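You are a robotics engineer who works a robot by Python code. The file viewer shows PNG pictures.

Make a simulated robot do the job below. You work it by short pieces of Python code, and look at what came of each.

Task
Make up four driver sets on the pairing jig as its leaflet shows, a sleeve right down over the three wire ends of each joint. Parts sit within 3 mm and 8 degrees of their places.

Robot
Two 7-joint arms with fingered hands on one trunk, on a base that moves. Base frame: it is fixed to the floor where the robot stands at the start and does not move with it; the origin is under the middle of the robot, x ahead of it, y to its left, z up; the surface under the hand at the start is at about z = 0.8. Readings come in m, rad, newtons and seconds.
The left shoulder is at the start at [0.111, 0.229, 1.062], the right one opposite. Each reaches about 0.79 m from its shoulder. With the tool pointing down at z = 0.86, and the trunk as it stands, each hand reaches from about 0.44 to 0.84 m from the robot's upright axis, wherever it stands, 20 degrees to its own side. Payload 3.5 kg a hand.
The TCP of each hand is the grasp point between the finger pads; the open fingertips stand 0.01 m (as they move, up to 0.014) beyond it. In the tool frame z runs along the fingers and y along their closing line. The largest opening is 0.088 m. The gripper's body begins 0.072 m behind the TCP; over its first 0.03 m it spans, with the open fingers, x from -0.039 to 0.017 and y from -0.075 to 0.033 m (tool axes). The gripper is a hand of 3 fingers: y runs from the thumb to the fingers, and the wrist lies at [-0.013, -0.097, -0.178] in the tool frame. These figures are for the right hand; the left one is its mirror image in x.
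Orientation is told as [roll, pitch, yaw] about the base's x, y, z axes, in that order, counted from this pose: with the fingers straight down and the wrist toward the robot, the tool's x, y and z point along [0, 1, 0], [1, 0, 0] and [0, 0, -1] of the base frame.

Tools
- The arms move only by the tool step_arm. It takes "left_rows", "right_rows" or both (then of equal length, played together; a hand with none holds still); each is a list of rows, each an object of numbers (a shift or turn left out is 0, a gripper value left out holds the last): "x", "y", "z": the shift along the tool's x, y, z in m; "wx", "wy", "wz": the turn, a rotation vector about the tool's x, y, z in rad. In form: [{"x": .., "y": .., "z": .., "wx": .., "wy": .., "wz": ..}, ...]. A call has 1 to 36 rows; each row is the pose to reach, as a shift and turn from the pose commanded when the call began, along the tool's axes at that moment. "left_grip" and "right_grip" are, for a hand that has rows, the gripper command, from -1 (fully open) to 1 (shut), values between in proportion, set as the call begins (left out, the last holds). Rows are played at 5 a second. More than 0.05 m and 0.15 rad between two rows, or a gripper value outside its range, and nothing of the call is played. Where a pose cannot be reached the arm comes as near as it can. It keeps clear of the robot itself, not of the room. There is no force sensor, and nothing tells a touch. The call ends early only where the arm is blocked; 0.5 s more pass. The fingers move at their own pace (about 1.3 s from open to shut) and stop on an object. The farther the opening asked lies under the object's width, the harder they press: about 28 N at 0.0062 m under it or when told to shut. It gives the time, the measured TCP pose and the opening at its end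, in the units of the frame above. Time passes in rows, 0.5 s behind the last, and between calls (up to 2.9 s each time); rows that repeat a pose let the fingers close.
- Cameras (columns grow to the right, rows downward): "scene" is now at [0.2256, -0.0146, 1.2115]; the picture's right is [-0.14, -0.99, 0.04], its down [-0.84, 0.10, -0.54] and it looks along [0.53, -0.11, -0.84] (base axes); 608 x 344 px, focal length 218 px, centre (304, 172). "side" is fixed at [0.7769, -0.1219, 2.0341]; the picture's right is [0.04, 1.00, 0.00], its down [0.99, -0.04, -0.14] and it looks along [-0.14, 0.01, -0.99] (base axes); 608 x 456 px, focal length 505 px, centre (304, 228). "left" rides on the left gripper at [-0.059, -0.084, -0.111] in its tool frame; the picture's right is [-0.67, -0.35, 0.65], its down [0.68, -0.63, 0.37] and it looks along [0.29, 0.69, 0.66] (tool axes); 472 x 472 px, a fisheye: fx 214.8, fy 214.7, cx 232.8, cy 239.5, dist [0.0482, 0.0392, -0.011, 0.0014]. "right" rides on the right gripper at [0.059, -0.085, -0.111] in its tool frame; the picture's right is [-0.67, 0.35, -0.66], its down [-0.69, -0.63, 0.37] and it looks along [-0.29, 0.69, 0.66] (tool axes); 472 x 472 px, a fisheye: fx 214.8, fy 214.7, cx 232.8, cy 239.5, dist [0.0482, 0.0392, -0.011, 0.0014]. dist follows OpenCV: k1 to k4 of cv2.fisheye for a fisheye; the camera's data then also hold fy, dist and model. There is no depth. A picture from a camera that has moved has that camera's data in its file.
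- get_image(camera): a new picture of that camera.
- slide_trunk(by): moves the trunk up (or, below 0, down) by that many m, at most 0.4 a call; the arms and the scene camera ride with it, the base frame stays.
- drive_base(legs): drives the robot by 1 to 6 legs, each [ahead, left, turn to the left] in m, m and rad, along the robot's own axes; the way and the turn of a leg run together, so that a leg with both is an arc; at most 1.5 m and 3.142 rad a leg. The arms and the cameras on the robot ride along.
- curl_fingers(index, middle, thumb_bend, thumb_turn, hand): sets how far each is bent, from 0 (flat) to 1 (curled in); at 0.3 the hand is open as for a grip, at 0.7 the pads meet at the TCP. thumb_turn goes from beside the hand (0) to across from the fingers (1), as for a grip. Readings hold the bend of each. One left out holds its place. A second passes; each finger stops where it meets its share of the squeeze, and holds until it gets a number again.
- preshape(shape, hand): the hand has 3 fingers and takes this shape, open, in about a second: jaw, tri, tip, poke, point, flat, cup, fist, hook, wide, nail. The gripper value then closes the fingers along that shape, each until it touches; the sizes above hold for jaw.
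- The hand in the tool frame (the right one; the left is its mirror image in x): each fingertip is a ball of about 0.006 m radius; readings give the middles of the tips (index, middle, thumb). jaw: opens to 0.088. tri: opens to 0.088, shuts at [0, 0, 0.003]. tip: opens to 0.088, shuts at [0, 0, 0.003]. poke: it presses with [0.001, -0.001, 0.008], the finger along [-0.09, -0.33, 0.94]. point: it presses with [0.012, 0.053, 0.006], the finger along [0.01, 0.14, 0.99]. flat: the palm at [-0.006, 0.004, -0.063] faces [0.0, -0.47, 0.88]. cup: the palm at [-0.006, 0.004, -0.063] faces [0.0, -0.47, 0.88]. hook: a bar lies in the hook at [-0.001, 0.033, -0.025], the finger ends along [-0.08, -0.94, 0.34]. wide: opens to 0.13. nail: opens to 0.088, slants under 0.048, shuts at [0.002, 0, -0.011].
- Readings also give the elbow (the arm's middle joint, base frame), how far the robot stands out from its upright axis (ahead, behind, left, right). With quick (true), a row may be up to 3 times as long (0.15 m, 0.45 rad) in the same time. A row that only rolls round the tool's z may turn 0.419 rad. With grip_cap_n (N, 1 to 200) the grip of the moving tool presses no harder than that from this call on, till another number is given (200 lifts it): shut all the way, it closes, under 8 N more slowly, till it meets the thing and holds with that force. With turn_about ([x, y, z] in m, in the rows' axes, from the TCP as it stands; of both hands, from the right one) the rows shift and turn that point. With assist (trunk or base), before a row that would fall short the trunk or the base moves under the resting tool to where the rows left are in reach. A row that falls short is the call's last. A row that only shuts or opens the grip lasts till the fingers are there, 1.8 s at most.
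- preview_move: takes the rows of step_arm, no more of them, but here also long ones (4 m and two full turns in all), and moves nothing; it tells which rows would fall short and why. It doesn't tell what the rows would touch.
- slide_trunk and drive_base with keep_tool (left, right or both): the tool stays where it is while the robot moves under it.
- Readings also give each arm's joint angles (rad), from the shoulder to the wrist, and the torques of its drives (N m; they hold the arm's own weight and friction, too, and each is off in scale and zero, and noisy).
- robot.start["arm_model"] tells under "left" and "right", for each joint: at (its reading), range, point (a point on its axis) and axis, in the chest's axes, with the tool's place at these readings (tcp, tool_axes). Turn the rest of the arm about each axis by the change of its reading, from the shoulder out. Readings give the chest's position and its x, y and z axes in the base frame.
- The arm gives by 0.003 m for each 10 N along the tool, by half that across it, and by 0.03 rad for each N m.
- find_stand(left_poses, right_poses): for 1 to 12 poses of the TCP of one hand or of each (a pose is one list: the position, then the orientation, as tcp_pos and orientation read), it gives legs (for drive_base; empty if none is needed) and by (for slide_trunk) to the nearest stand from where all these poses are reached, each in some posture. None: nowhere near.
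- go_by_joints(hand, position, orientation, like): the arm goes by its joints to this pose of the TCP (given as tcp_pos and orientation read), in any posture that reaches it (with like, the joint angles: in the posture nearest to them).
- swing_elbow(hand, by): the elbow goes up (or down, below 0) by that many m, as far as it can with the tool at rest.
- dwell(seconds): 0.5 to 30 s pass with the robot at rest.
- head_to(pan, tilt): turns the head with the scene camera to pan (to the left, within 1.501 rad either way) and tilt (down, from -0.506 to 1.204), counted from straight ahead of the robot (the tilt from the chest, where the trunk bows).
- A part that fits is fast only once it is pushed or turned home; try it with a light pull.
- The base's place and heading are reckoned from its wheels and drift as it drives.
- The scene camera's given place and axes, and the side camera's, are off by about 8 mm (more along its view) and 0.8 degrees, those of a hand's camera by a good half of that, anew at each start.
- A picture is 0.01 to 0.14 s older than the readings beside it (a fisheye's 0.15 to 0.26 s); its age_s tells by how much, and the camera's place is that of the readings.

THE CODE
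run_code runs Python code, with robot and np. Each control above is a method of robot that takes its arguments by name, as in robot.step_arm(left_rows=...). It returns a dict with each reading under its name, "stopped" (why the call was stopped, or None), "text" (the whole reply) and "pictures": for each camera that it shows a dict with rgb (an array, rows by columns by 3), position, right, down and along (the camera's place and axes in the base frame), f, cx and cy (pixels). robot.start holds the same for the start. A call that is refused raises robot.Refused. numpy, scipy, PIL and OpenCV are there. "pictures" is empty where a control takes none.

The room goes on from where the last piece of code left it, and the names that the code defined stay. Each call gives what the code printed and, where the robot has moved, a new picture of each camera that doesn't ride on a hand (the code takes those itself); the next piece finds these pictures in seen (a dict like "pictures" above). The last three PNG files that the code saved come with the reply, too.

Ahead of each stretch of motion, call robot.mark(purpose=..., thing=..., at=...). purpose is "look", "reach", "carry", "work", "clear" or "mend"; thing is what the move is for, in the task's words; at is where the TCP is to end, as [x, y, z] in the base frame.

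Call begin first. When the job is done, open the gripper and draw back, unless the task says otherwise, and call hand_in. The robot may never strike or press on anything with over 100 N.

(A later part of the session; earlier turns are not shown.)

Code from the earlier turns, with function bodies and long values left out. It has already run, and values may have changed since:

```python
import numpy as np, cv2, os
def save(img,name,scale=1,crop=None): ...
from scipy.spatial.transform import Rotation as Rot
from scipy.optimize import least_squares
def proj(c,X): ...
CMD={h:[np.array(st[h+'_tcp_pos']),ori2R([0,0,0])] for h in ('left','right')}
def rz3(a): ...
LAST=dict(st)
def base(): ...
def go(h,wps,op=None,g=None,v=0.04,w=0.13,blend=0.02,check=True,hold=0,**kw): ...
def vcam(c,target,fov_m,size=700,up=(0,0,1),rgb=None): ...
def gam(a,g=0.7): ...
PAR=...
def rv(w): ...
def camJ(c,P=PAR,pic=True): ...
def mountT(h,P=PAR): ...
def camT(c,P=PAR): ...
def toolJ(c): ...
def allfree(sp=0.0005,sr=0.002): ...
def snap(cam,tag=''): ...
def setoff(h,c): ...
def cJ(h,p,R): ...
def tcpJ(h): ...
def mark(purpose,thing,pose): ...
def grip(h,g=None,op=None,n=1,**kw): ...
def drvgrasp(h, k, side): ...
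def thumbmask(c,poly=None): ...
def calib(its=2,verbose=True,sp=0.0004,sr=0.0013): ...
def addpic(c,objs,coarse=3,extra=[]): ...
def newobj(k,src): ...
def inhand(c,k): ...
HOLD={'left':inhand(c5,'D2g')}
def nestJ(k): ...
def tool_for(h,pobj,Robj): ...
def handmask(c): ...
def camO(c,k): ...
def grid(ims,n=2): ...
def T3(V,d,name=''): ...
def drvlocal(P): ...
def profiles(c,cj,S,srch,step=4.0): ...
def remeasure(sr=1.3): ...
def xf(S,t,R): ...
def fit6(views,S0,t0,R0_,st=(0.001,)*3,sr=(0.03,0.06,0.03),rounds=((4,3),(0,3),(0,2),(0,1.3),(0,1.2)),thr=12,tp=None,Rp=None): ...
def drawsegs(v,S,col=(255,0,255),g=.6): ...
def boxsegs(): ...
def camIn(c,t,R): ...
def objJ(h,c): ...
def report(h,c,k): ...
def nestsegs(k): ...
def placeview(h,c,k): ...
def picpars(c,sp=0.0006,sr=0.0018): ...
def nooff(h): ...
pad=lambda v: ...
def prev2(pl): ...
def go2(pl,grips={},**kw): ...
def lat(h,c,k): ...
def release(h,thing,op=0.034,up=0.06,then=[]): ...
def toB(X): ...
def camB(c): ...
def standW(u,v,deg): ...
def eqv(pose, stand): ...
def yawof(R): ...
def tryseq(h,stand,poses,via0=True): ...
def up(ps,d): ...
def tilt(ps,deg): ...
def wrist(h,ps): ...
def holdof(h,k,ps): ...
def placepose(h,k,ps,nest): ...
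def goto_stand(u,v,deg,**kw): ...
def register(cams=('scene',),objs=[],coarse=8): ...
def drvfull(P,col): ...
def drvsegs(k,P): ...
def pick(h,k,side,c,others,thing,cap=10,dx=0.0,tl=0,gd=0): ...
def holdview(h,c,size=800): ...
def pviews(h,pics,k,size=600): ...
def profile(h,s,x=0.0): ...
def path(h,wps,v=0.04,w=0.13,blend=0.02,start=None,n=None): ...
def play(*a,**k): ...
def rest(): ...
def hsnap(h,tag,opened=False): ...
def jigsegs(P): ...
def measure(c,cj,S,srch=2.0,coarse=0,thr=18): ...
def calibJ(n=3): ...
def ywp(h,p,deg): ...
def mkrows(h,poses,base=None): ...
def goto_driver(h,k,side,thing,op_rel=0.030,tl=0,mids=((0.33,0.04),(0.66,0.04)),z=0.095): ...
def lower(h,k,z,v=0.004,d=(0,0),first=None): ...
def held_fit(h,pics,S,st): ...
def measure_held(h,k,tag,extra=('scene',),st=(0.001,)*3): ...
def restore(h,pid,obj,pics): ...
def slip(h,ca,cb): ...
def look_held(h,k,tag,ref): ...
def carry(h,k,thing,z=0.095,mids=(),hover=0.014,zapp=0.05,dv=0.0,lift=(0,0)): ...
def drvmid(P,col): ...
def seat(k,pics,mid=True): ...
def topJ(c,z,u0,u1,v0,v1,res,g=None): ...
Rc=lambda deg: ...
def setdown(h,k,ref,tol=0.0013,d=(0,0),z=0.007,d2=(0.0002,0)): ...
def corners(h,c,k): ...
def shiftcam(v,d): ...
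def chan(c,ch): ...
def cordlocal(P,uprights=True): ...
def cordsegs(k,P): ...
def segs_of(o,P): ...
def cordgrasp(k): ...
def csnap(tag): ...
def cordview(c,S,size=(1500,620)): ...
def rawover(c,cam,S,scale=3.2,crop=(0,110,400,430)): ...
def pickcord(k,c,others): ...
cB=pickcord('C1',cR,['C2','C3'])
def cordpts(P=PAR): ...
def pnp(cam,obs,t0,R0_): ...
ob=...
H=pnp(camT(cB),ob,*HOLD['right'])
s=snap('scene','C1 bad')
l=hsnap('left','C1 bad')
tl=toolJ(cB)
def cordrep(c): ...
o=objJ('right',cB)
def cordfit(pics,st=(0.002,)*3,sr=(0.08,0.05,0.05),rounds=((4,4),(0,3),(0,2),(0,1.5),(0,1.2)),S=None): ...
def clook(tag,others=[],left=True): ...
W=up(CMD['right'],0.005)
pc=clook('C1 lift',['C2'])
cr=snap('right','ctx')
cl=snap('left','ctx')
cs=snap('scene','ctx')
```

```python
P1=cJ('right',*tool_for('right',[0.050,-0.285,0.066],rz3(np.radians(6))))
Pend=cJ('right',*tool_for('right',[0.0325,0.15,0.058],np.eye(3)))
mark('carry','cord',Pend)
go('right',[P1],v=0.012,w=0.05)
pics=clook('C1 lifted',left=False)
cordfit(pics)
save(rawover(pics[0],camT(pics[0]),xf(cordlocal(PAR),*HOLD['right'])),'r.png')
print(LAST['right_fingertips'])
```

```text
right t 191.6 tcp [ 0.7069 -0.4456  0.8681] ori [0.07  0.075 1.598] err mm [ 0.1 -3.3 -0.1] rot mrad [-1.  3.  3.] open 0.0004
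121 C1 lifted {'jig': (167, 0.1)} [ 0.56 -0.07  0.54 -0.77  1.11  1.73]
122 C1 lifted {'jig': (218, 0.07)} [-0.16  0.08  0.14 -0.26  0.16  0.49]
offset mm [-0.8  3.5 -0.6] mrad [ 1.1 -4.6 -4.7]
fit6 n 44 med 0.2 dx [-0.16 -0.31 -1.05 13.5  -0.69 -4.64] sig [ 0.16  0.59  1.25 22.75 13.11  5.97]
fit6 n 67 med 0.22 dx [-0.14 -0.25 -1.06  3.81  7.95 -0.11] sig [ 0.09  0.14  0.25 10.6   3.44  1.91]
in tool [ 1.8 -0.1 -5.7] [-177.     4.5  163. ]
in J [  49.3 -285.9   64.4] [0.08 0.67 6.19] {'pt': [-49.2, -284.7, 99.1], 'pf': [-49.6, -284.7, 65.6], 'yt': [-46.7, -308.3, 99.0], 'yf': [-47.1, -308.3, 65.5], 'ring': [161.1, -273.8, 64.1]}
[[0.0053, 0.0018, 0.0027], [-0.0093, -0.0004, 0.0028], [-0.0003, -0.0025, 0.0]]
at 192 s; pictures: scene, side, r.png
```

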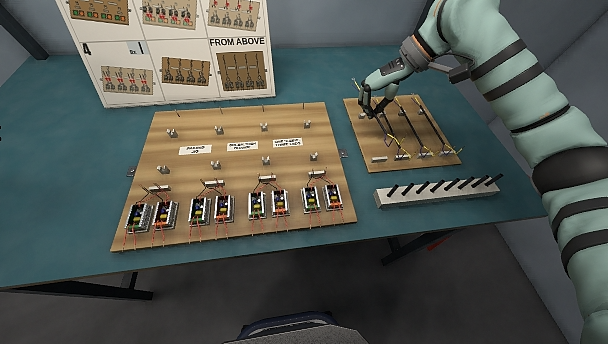

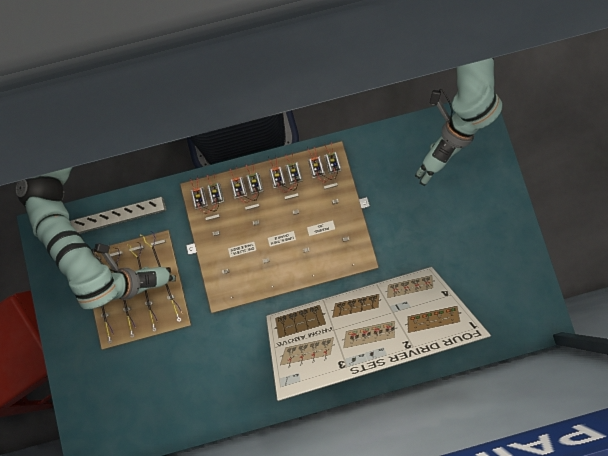

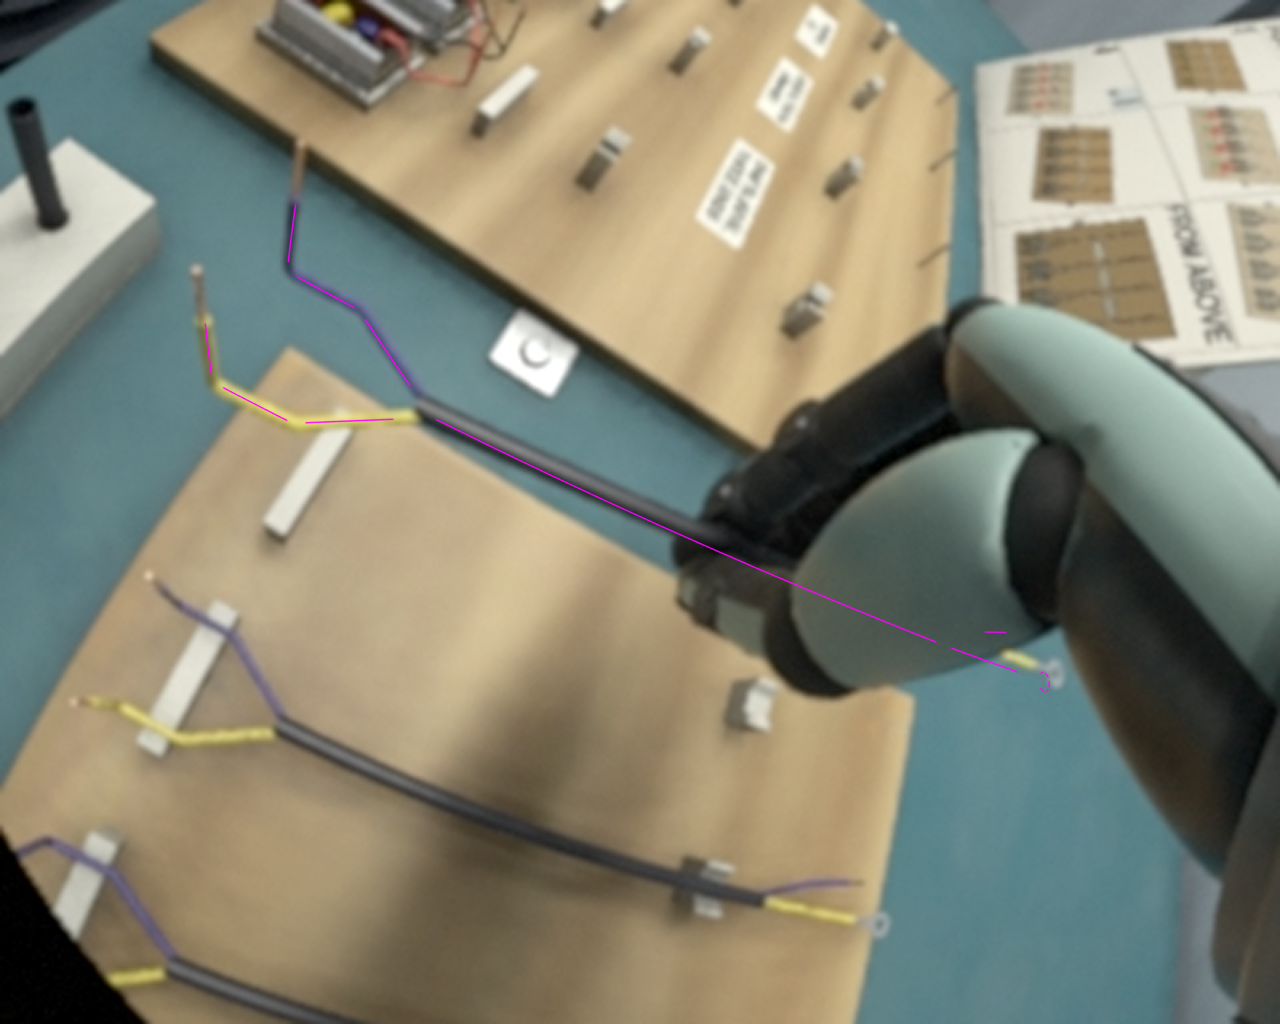

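```python
S=cordlocal(PAR)[1:]
cordfit(pics,S=S,rounds=((4,4),(0,4),(0,3),(0,2),(0,1.5),(0,1.2)))
save(rawover(pics[0],camT(pics[0]),xf(cordlocal(PAR),*HOLD['right'])),'r.png')
p,R=objJ('right',pics[0])
v=vcam(camJ(pics[1]),p,0.26,(900,900),up=(1,0,0));save(drawsegs(v,xf(cordlocal(PAR),p,R)),'s.png')
```

```text
fit6 n 39 med 0.08 dx [  0.09   1.18   1.4    5.31 -25.83   9.09] sig [ 0.12  0.24  0.51 18.4   5.25  2.34]
fit6 n 52 med 0.09 dx [  0.16   0.98   1.73  -8.45 -19.97  10.93] sig [ 0.09  0.13  0.24 10.34  2.65  1.42]
in tool [ 2.1  0.8 -7.5] [-177.6    5.6  162.4]
in J [  49.3 -284.9   66.1] [-0.4  -0.47  6.82] {'pt': [-49.8, -284.6, 98.7], 'pf': [-49.5, -284.8, 65.2], 'yt': [-47.0, -308.2, 98.9], 'yf': [-46.7, -308.4, 65.4], 'ring': [161.0, -271.5, 68.1]}
at 192 s; pictures: r.png, s.png
```

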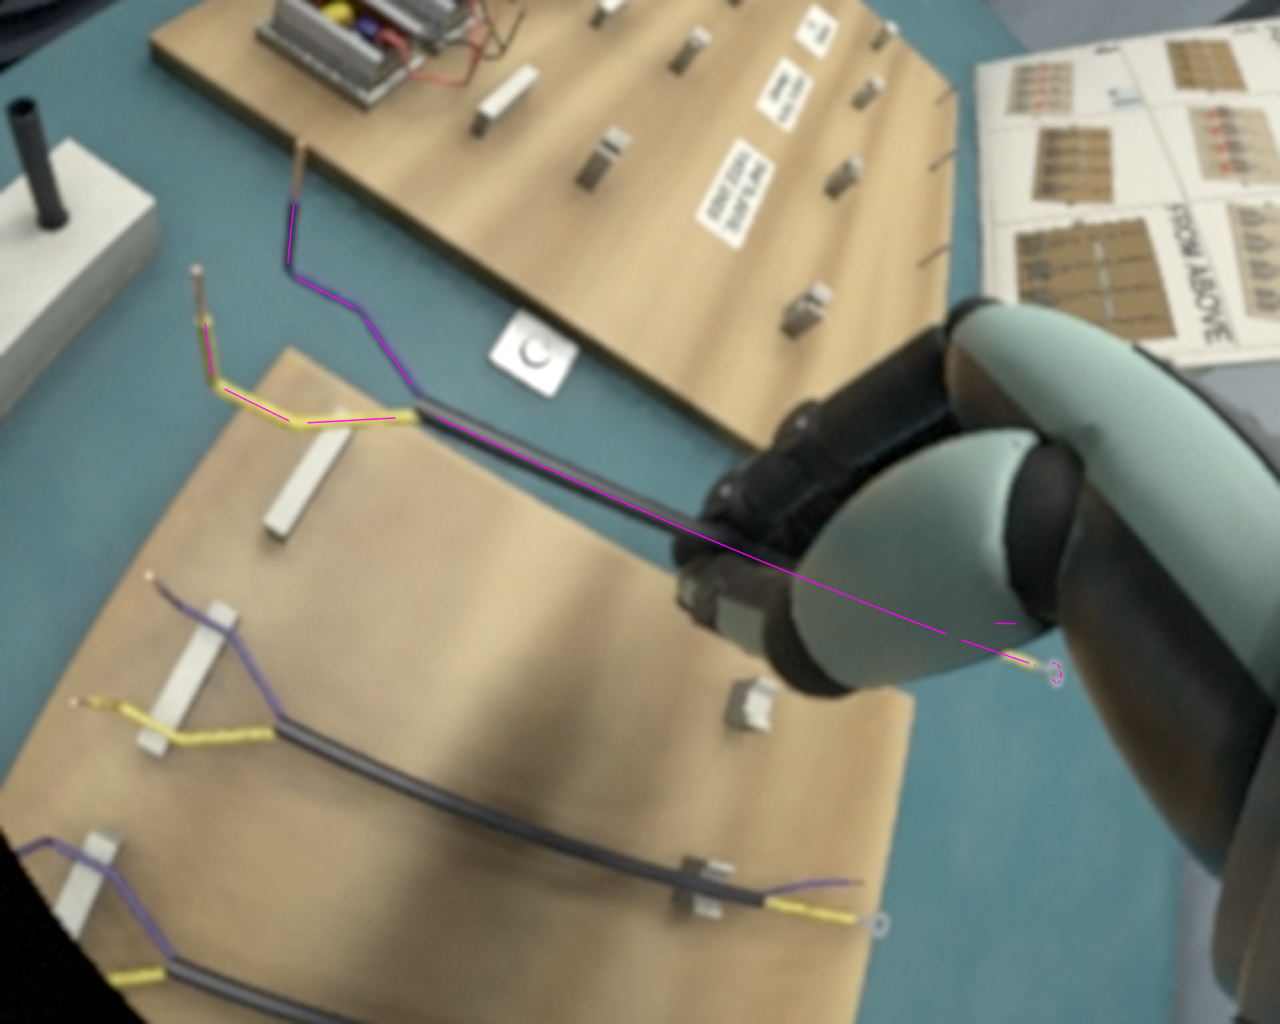

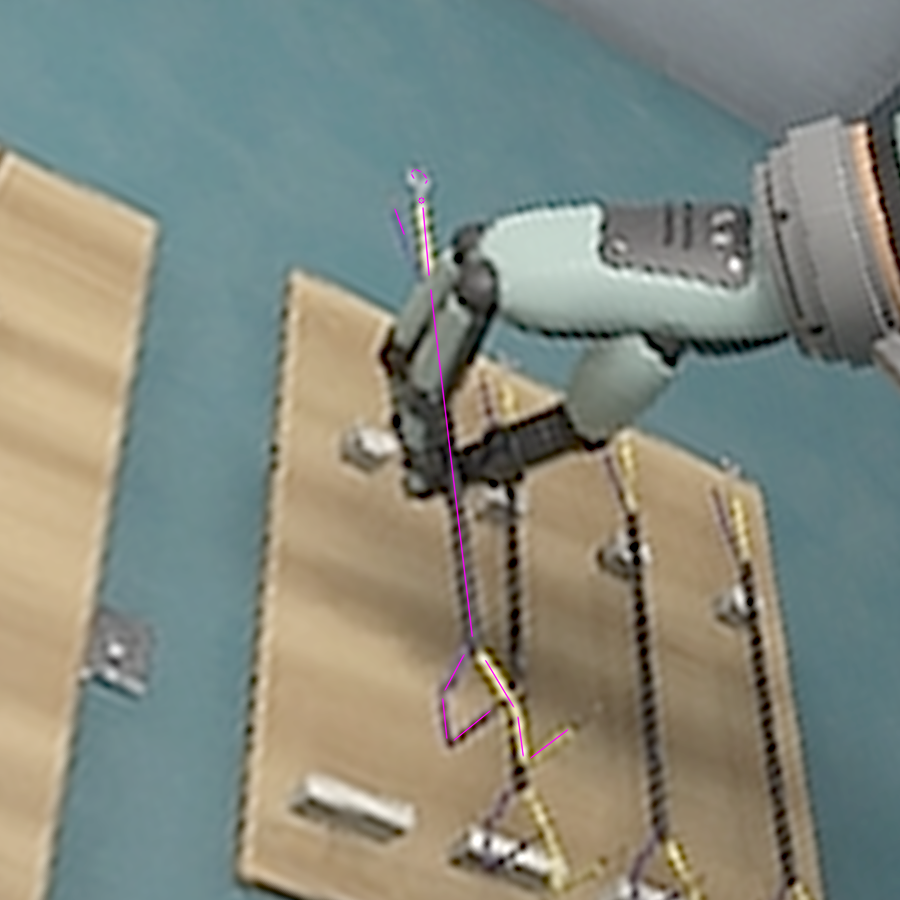

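```python
CS=lambda:cordlocal(PAR)[1:]
Pend=cJ('right',*tool_for('right',[0.0325,0.15,0.054],np.eye(3)))
Pmid=cJ('right',*tool_for('right',[0.035,0.10,0.068],np.eye(3)))
mark('carry','cord',Pend)
go('right',[Pmid,Pend],v=0.035,w=0.08)
pics=clook('C1 above set1')
cordfit(pics,S=CS(),rounds=((4,4),(0,3),(0,2),(0,1.5),(0,1.2)))
save(rawover(pics[0],camT(pics[0]),xf(cordlocal(PAR),*HOLD['right'])),'r.png')
p,R=objJ('right',pics[0])
v=vcam(camJ(pics[2]),p,0.28,(1200,700),up=(0,0,1));save(drawsegs(v,xf(cordlocal(PAR),p,R)),'l.png')
```

```text
right t 195.4 tcp [ 0.5978 -0.023   0.8563] ori [0.072 0.067 1.478] err mm [ 1.4 -1.6  0.3] rot mrad [ 1. -5.  2.] open 0.0005
123 C1 above set1 {'jig': (121, 0.09)} [-1.39 -0.02 -0.91 -0.19 -2.08  1.09]
124 C1 above set1 {'jig': (158, 0.09)} [-0.09  0.02  0.22 -0.23  0.47  0.19]
125 C1 above set1 {'jig': (173, 0.1)} [ 0.17 -1.16 -0.11  0.4   1.48  0.82]
offset mm [-0.6  1.4 -0.3] mrad [-3.5  4.6 -3.5]
fit6 n 35 med 0.07 dx [ 0.27  0.2  -0.11 16.65 14.68 27.59] sig [ 0.11  0.28  0.52 18.83  5.34  3.03]
fit6 n 67 med 0.12 dx [ 0.41 -0.16  0.63 -8.27 19.46 29.78] sig [0.07 0.14 0.18 8.6  2.07 1.62]
in tool [ 1.7  0.7 -8.2] [-178.2    4.6  160.7]
in J [ 33.1 152.   54.3] [-0.33  0.55  1.63] {'pt': [-65.0, 161.2, 88.7], 'pf': [-65.3, 161.0, 55.2], 'yt': [-64.3, 137.5, 88.8], 'yf': [-64.7, 137.3, 55.3], 'ring': [145.6, 155.2, 54.3]}
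at 196 s; pictures: scene, side, r.png, l.png
```

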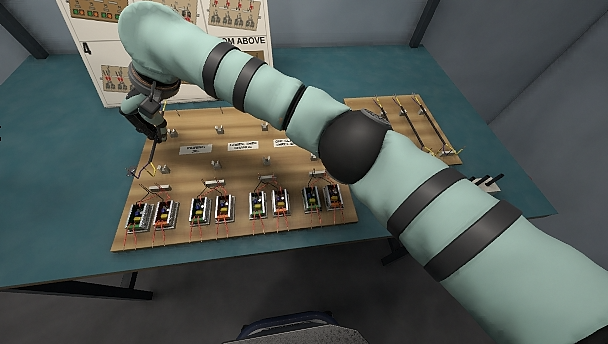

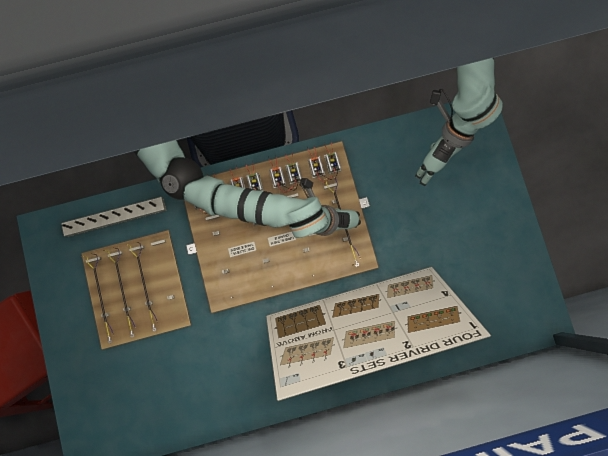

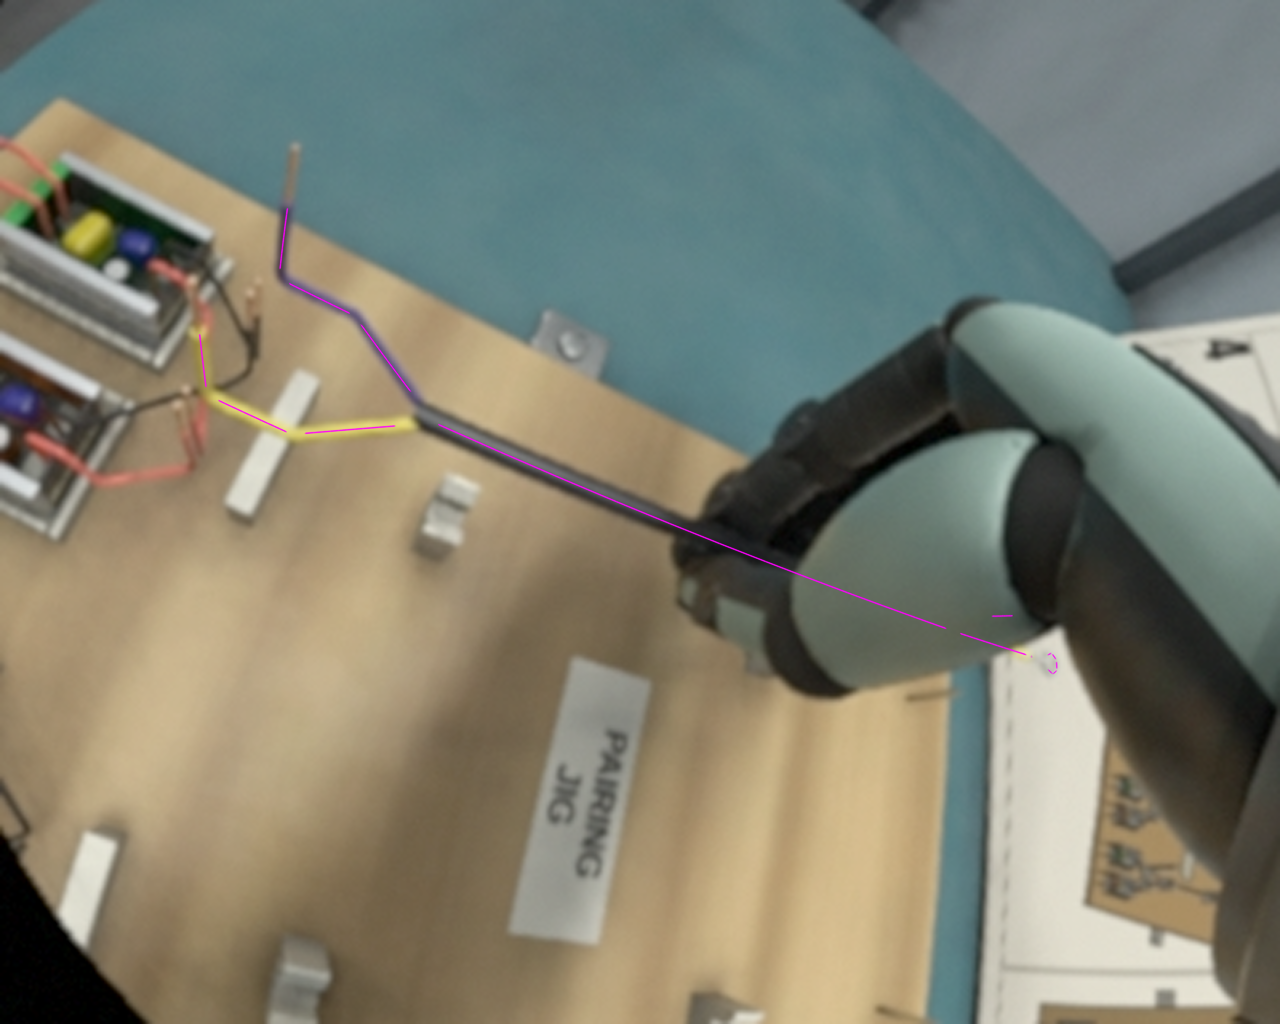

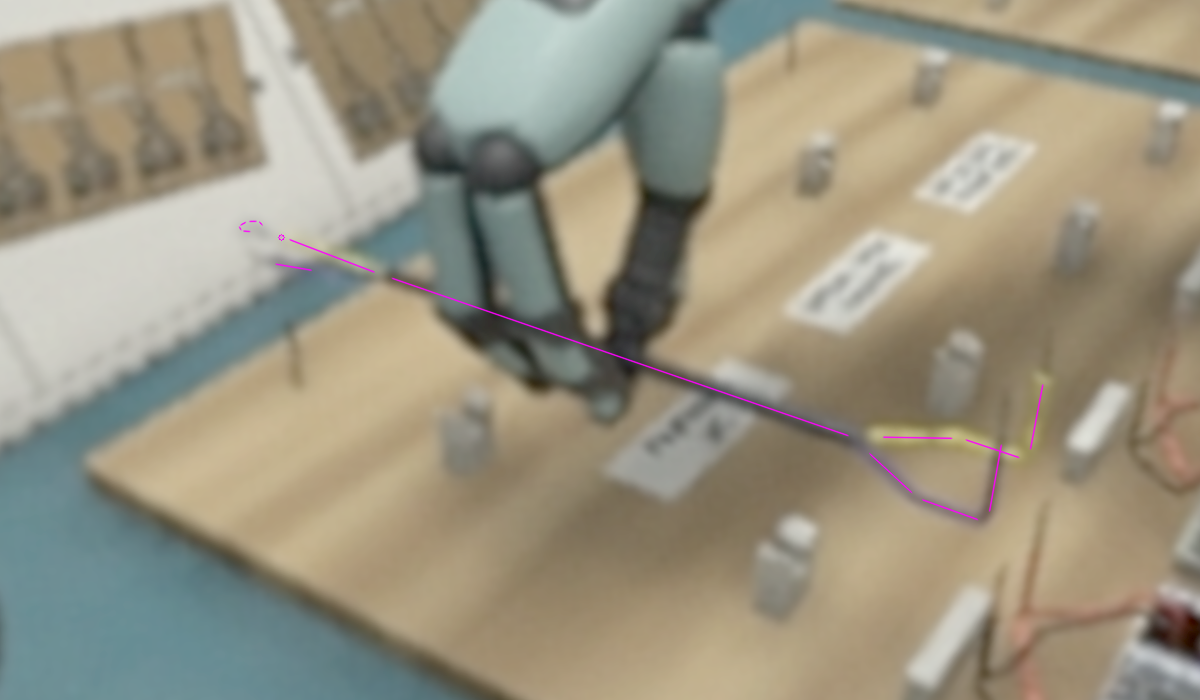

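```python
def cordto(x,y,z,R=np.eye(3)): return cJ('right',*tool_for('right',[x,y,z],R))
E=cordto(0.0305,0.15,0.029)
go('right',[cordto(0.032,0.15,0.046),E],v=0.012,w=0.05,blend=0.008)
pics=clook('C1 low set1')
cordfit(pics,S=CS(),rounds=((4,4),(0,3),(0,2),(0,1.5),(0,1.2)))
def cordshow(pics,vc,S=None):
    p,R=objJ('right',pics[0]);S=xf(cordlocal(PAR),p,R)
    pin=[(np.array([0.142,vc,0.0]),np.array([0.142,vc,0.024]),'k',0)]
    rows=[]
    for c in pics:
        r=[]
        for tg,fov in (([0.135,vc,0.02],0.06),([-0.06,vc,0.03],0.08)):
            v=vcam(camJ(c),tg,fov,340,up=(0,0,1));r+=[gam(v['rgb'],.7),drawsegs(v,S+pin,g=.7)]
        rows.append(np.hstack(r))
    save(np.vstack(rows),'c.png')
cordshow(pics,0.15)
save(rawover(pics[0],camT(pics[0]),xf(cordlocal(PAR),*HOLD['right'])),'r.png')
```

```text
right t 196.9 tcp [ 0.5949 -0.0259  0.8318] ori [0.067 0.06  1.449] err mm [ 0.6 -2.1  1.1] rot mrad [ 0. -2.  1.] open 0.0005
126 C1 low set1 {'jig': (118, 0.07)} [-0.65 -0.49 -1.2   1.41 -1.45  0.37]
127 C1 low set1 {'jig': (147, 0.07)} [-0.09  0.03  0.06  0.05  0.36  0.29]
128 C1 low set1 {'jig': (160, 0.09)} [ 0.1  -1.24 -0.16  0.51  1.4   1.1 ]
offset mm [-0.   1.8 -0.7] mrad [-2.5  1.  -2.1]
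fit6 n 36 med 0.08 dx [-0.07  0.3  -0.43 14.77 -3.46  0.67] sig [ 0.1   0.29  0.51 19.14  5.54  2.96]
fit6 n 62 med 0.11 dx [-0.02 -0.17  0.26 -2.48 -1.65 -0.29] sig [0.08 0.14 0.18 9.48 2.07 1.58]
in tool [ 1.7  0.6 -8.4] [-178.3    4.7  160.7]
in J [ 29.8 149.5  29.7] [-0.15  0.12 -0.1 ] {'pt': [-68.3, 161.7, 63.3], 'pf': [-68.3, 161.6, 29.8], 'yt': [-68.3, 137.9, 63.4], 'yf': [-68.4, 137.8, 29.9], 'ring': [142.3, 149.4, 30.4]}
at 197 s; pictures: scene, side, c.png, r.png
```

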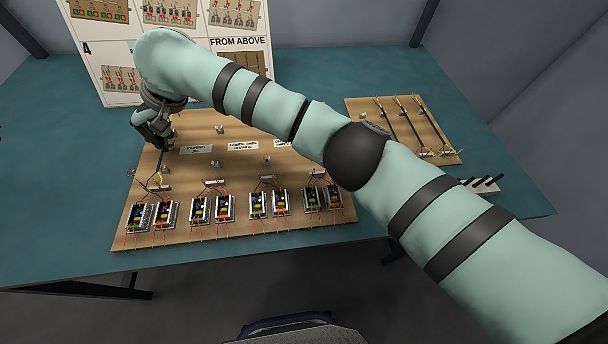

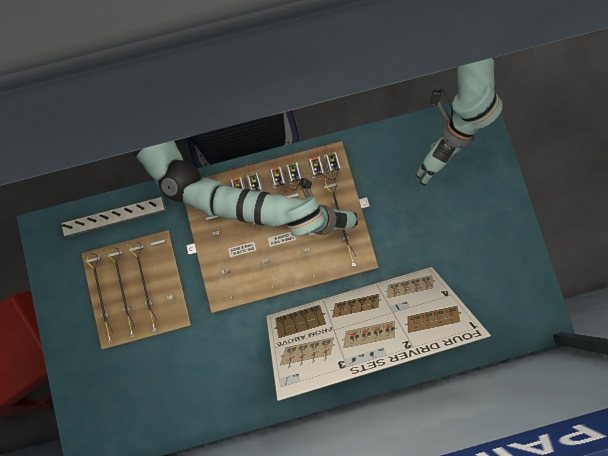

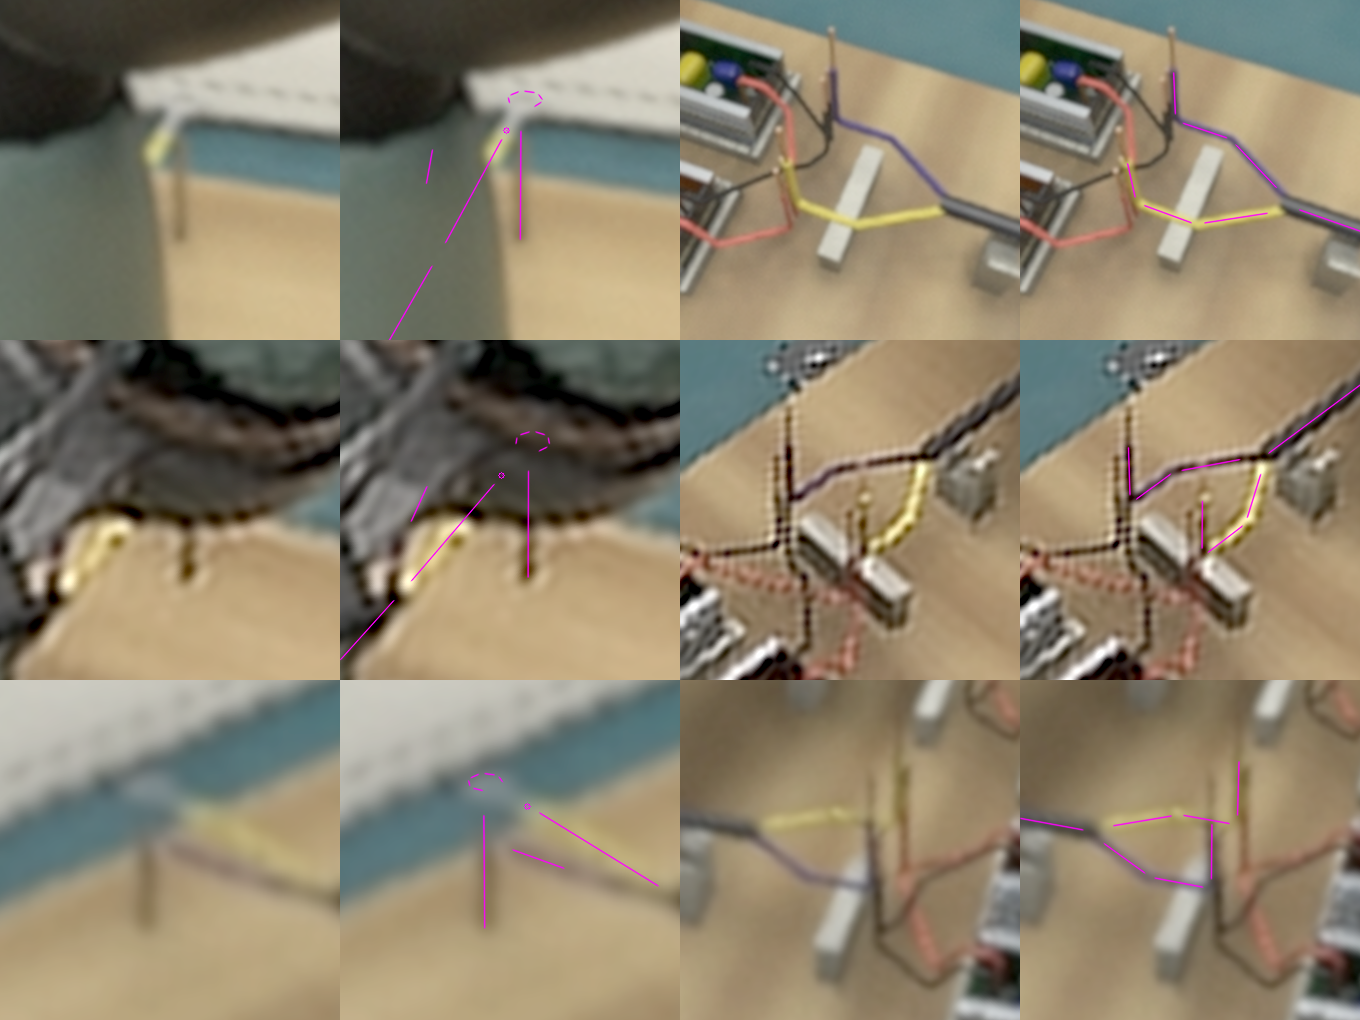

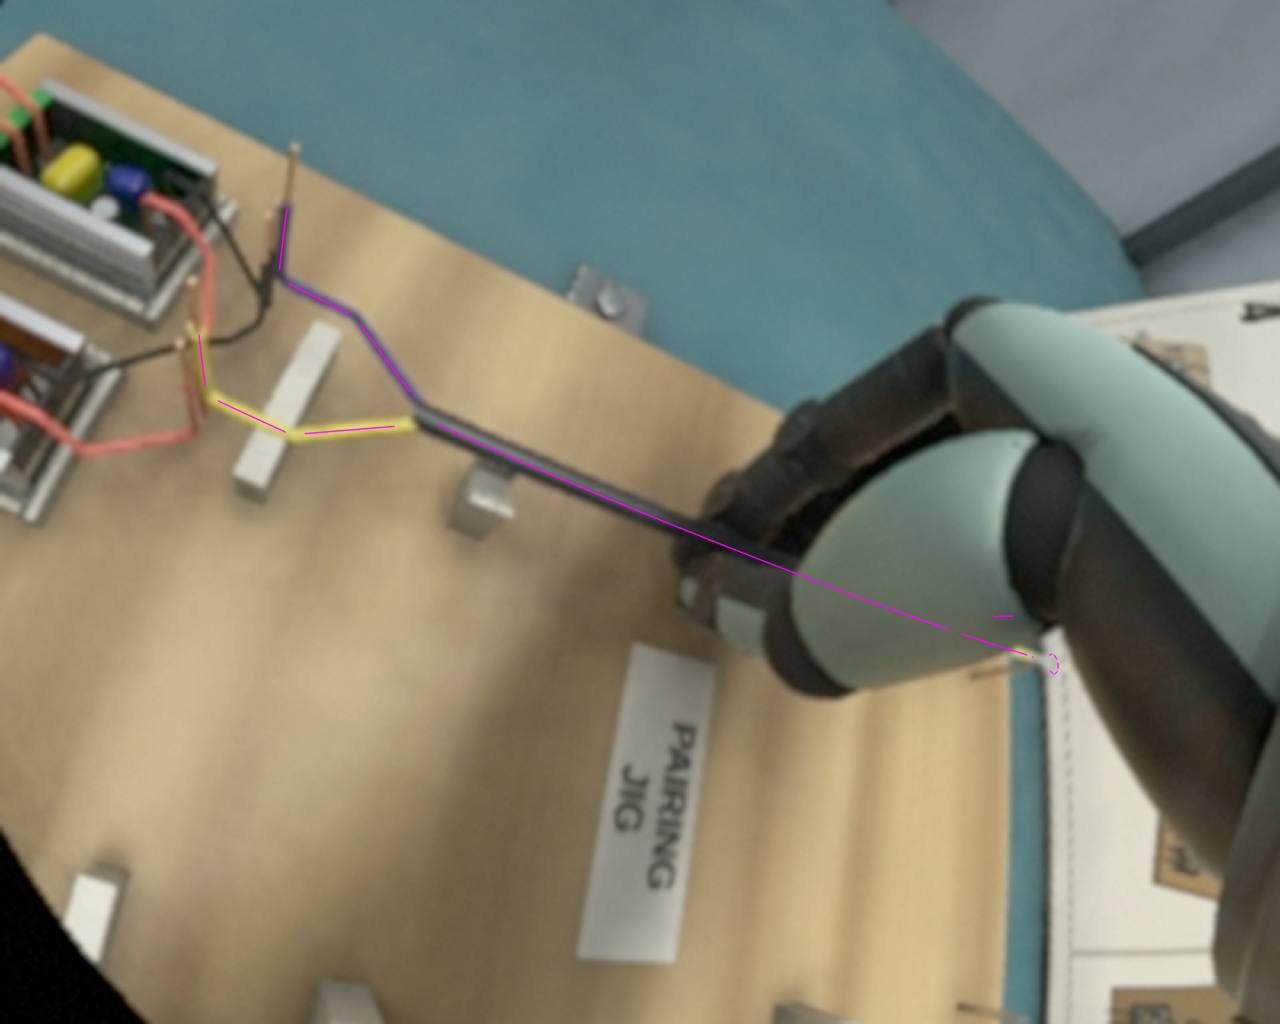

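```python
E=cordto(0.0296,0.1501,0.018)
go('right',[cordto(0.0296,0.1501,0.026),E],v=0.005,w=0.05,blend=0.003)
pics=clook('C1 in set1')
cordfit(pics,S=CS(),rounds=((3,3),(0,3),(0,2),(0,1.5),(0,1.2)))
cordshow(pics,0.15)
save(rawover(pics[0],camT(pics[0]),xf(cordlocal(PAR),*HOLD['right'])),'r.png')
p,R=objJ('right',pics[0])
v=vcam(camJ(pics[2]),p,0.28,(1200,700),up=(0,0,1));save(gam(v['rgb'],.7),'l.png')
```

```text
right t 198.5 tcp [ 0.5961 -0.0247  0.8197] ori [0.071 0.06  1.449] err mm [ 2.1 -1.4  0.7] rot mrad [-2.  3. -0.] open 0.0005
129 C1 in set1 {'jig': (110, 0.09)} [-1.58 -0.98  0.06  0.76 -2.63  0.79]
130 C1 in set1 {'jig': (144, 0.08)} [-0.08 -0.    0.04  0.22  0.27  0.22]
131 C1 in set1 {'jig': (160, 0.09)} [ 0.19 -1.21 -0.12  0.46  1.36  0.89]
offset mm [-0.4  1.6 -1.9] mrad [-0.4 -0.5 -0.6]
fit6 n 35 med 0.09 dx [ -0.16   0.41  -0.68  64.5  -43.68   0.71] sig [ 0.11  0.26  0.51 18.4   5.47  2.36]
fit6 n 64 med 0.16 dx [ -0.15   0.01   0.03  42.72 -39.81   0.83] sig [0.08 0.13 0.19 9.84 2.11 1.34]
in tool [ 1.8  0.5 -8.4] [-175.9    7.   160.7]
in J [ 29.9 150.3  19.2] [ 2.35 -2.17 -0.08] {'pt': [-69.5, 160.9, 49.4], 'pf': [-68.3, 162.3, 16.0], 'yt': [-69.5, 137.2, 48.5], 'yf': [-68.2, 138.6, 15.0], 'ring': [142.2, 150.1, 24.5]}
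at 199 s; pictures: scene, side, c.png, r.png, l.png
```

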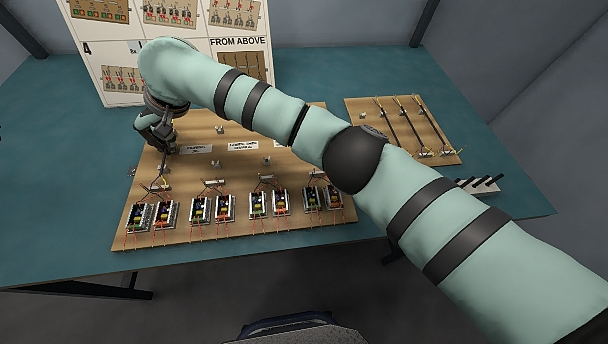

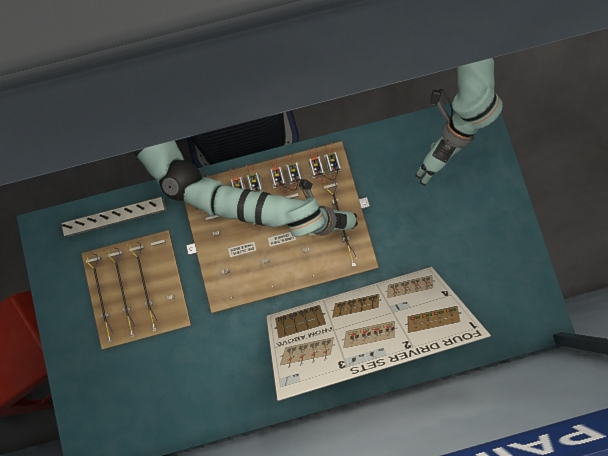

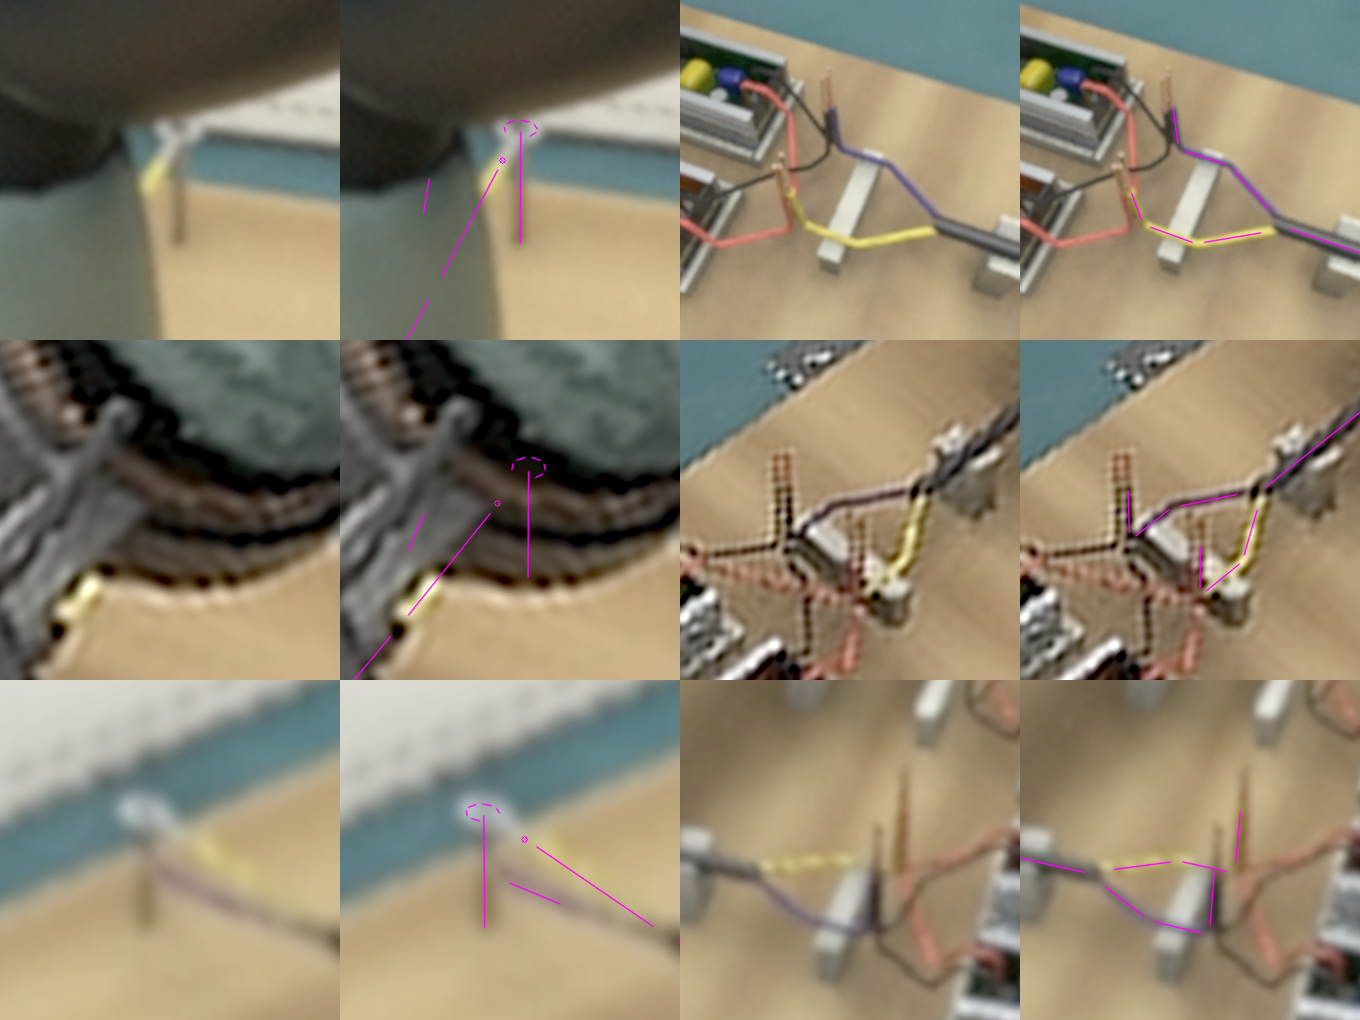

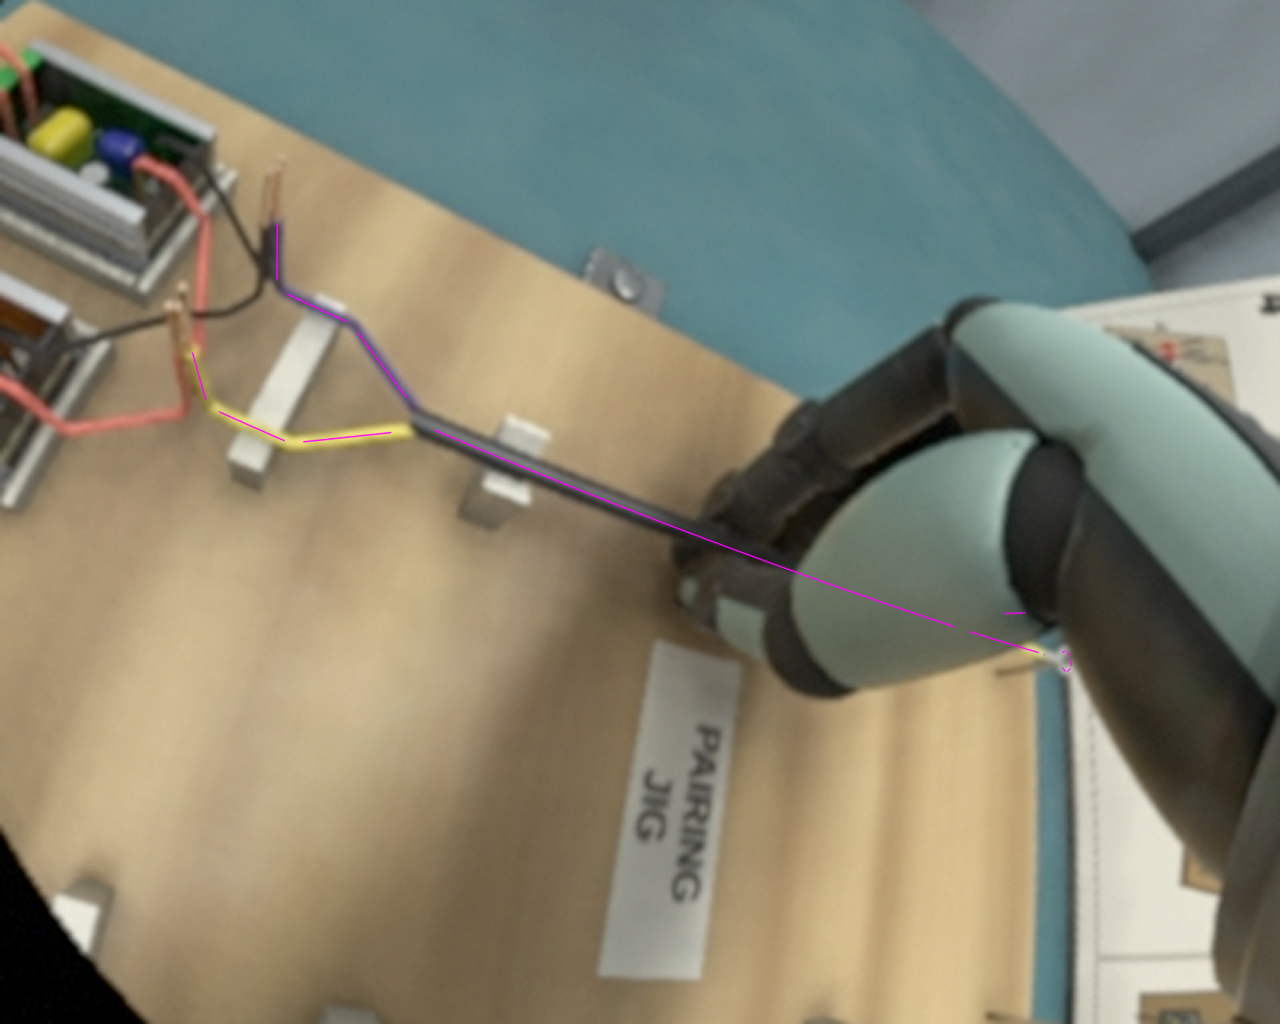

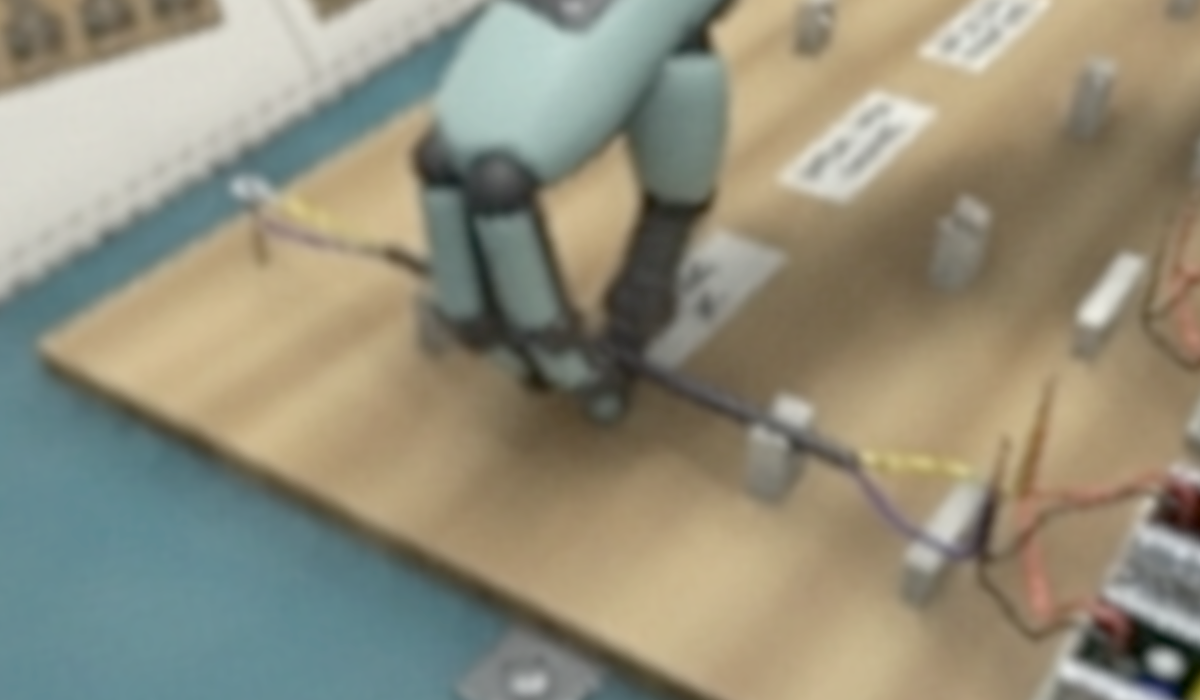

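```python
def avg(c,n=8):
    ims=[c['rgb'].astype(np.float32)]
    for i in range(n-1):
        r=robot.get_image(camera=c['cam']);ims.append(r['pictures'][c['cam']]['rgb'].astype(np.float32))
    print('frame diff',np.abs(ims[1]-ims[2]).mean())
    return np.mean(ims,0)
AR=avg(pics[0]);AL=avg(pics[2])
out=[]
for c,A in ((pics[0],AR),(pics[2],AL)):
    cj=camJ(c);print(cj['position'])
    v=vcam(cj,[0.142,0.15,0.018],0.04,640,up=(0,0,1),rgb=A)
    im=np.clip(v['rgb'],0,255).astype(np.uint8);out.append(im)
save(np.hstack(out),'c.png')
out=[]
for c,A in ((pics[0],AR),(pics[2],AL)):
    uv=proj(camJ(c),[0.142,0.15,0.018]).astype(int)
    out.append(cv2.resize(np.clip(A[uv[1]-18:uv[1]+18,uv[0]-18:uv[0]+18],0,255).astype(np.uint8),None,fx=18,fy=18,interpolation=cv2.INTER_CUBIC))
save(np.hstack(out),'d.png')
print({k:round(v*1000,2) for k,v in PAR.items() if 'pin' in k.lower()})
```

```text
frame diff 0.8872555
frame diff 3.40868
[-0.0399  0.0996  0.1263]
[-0.1257  0.3804  0.2342]
{}
at 199 s; pictures: c.png, d.png
```

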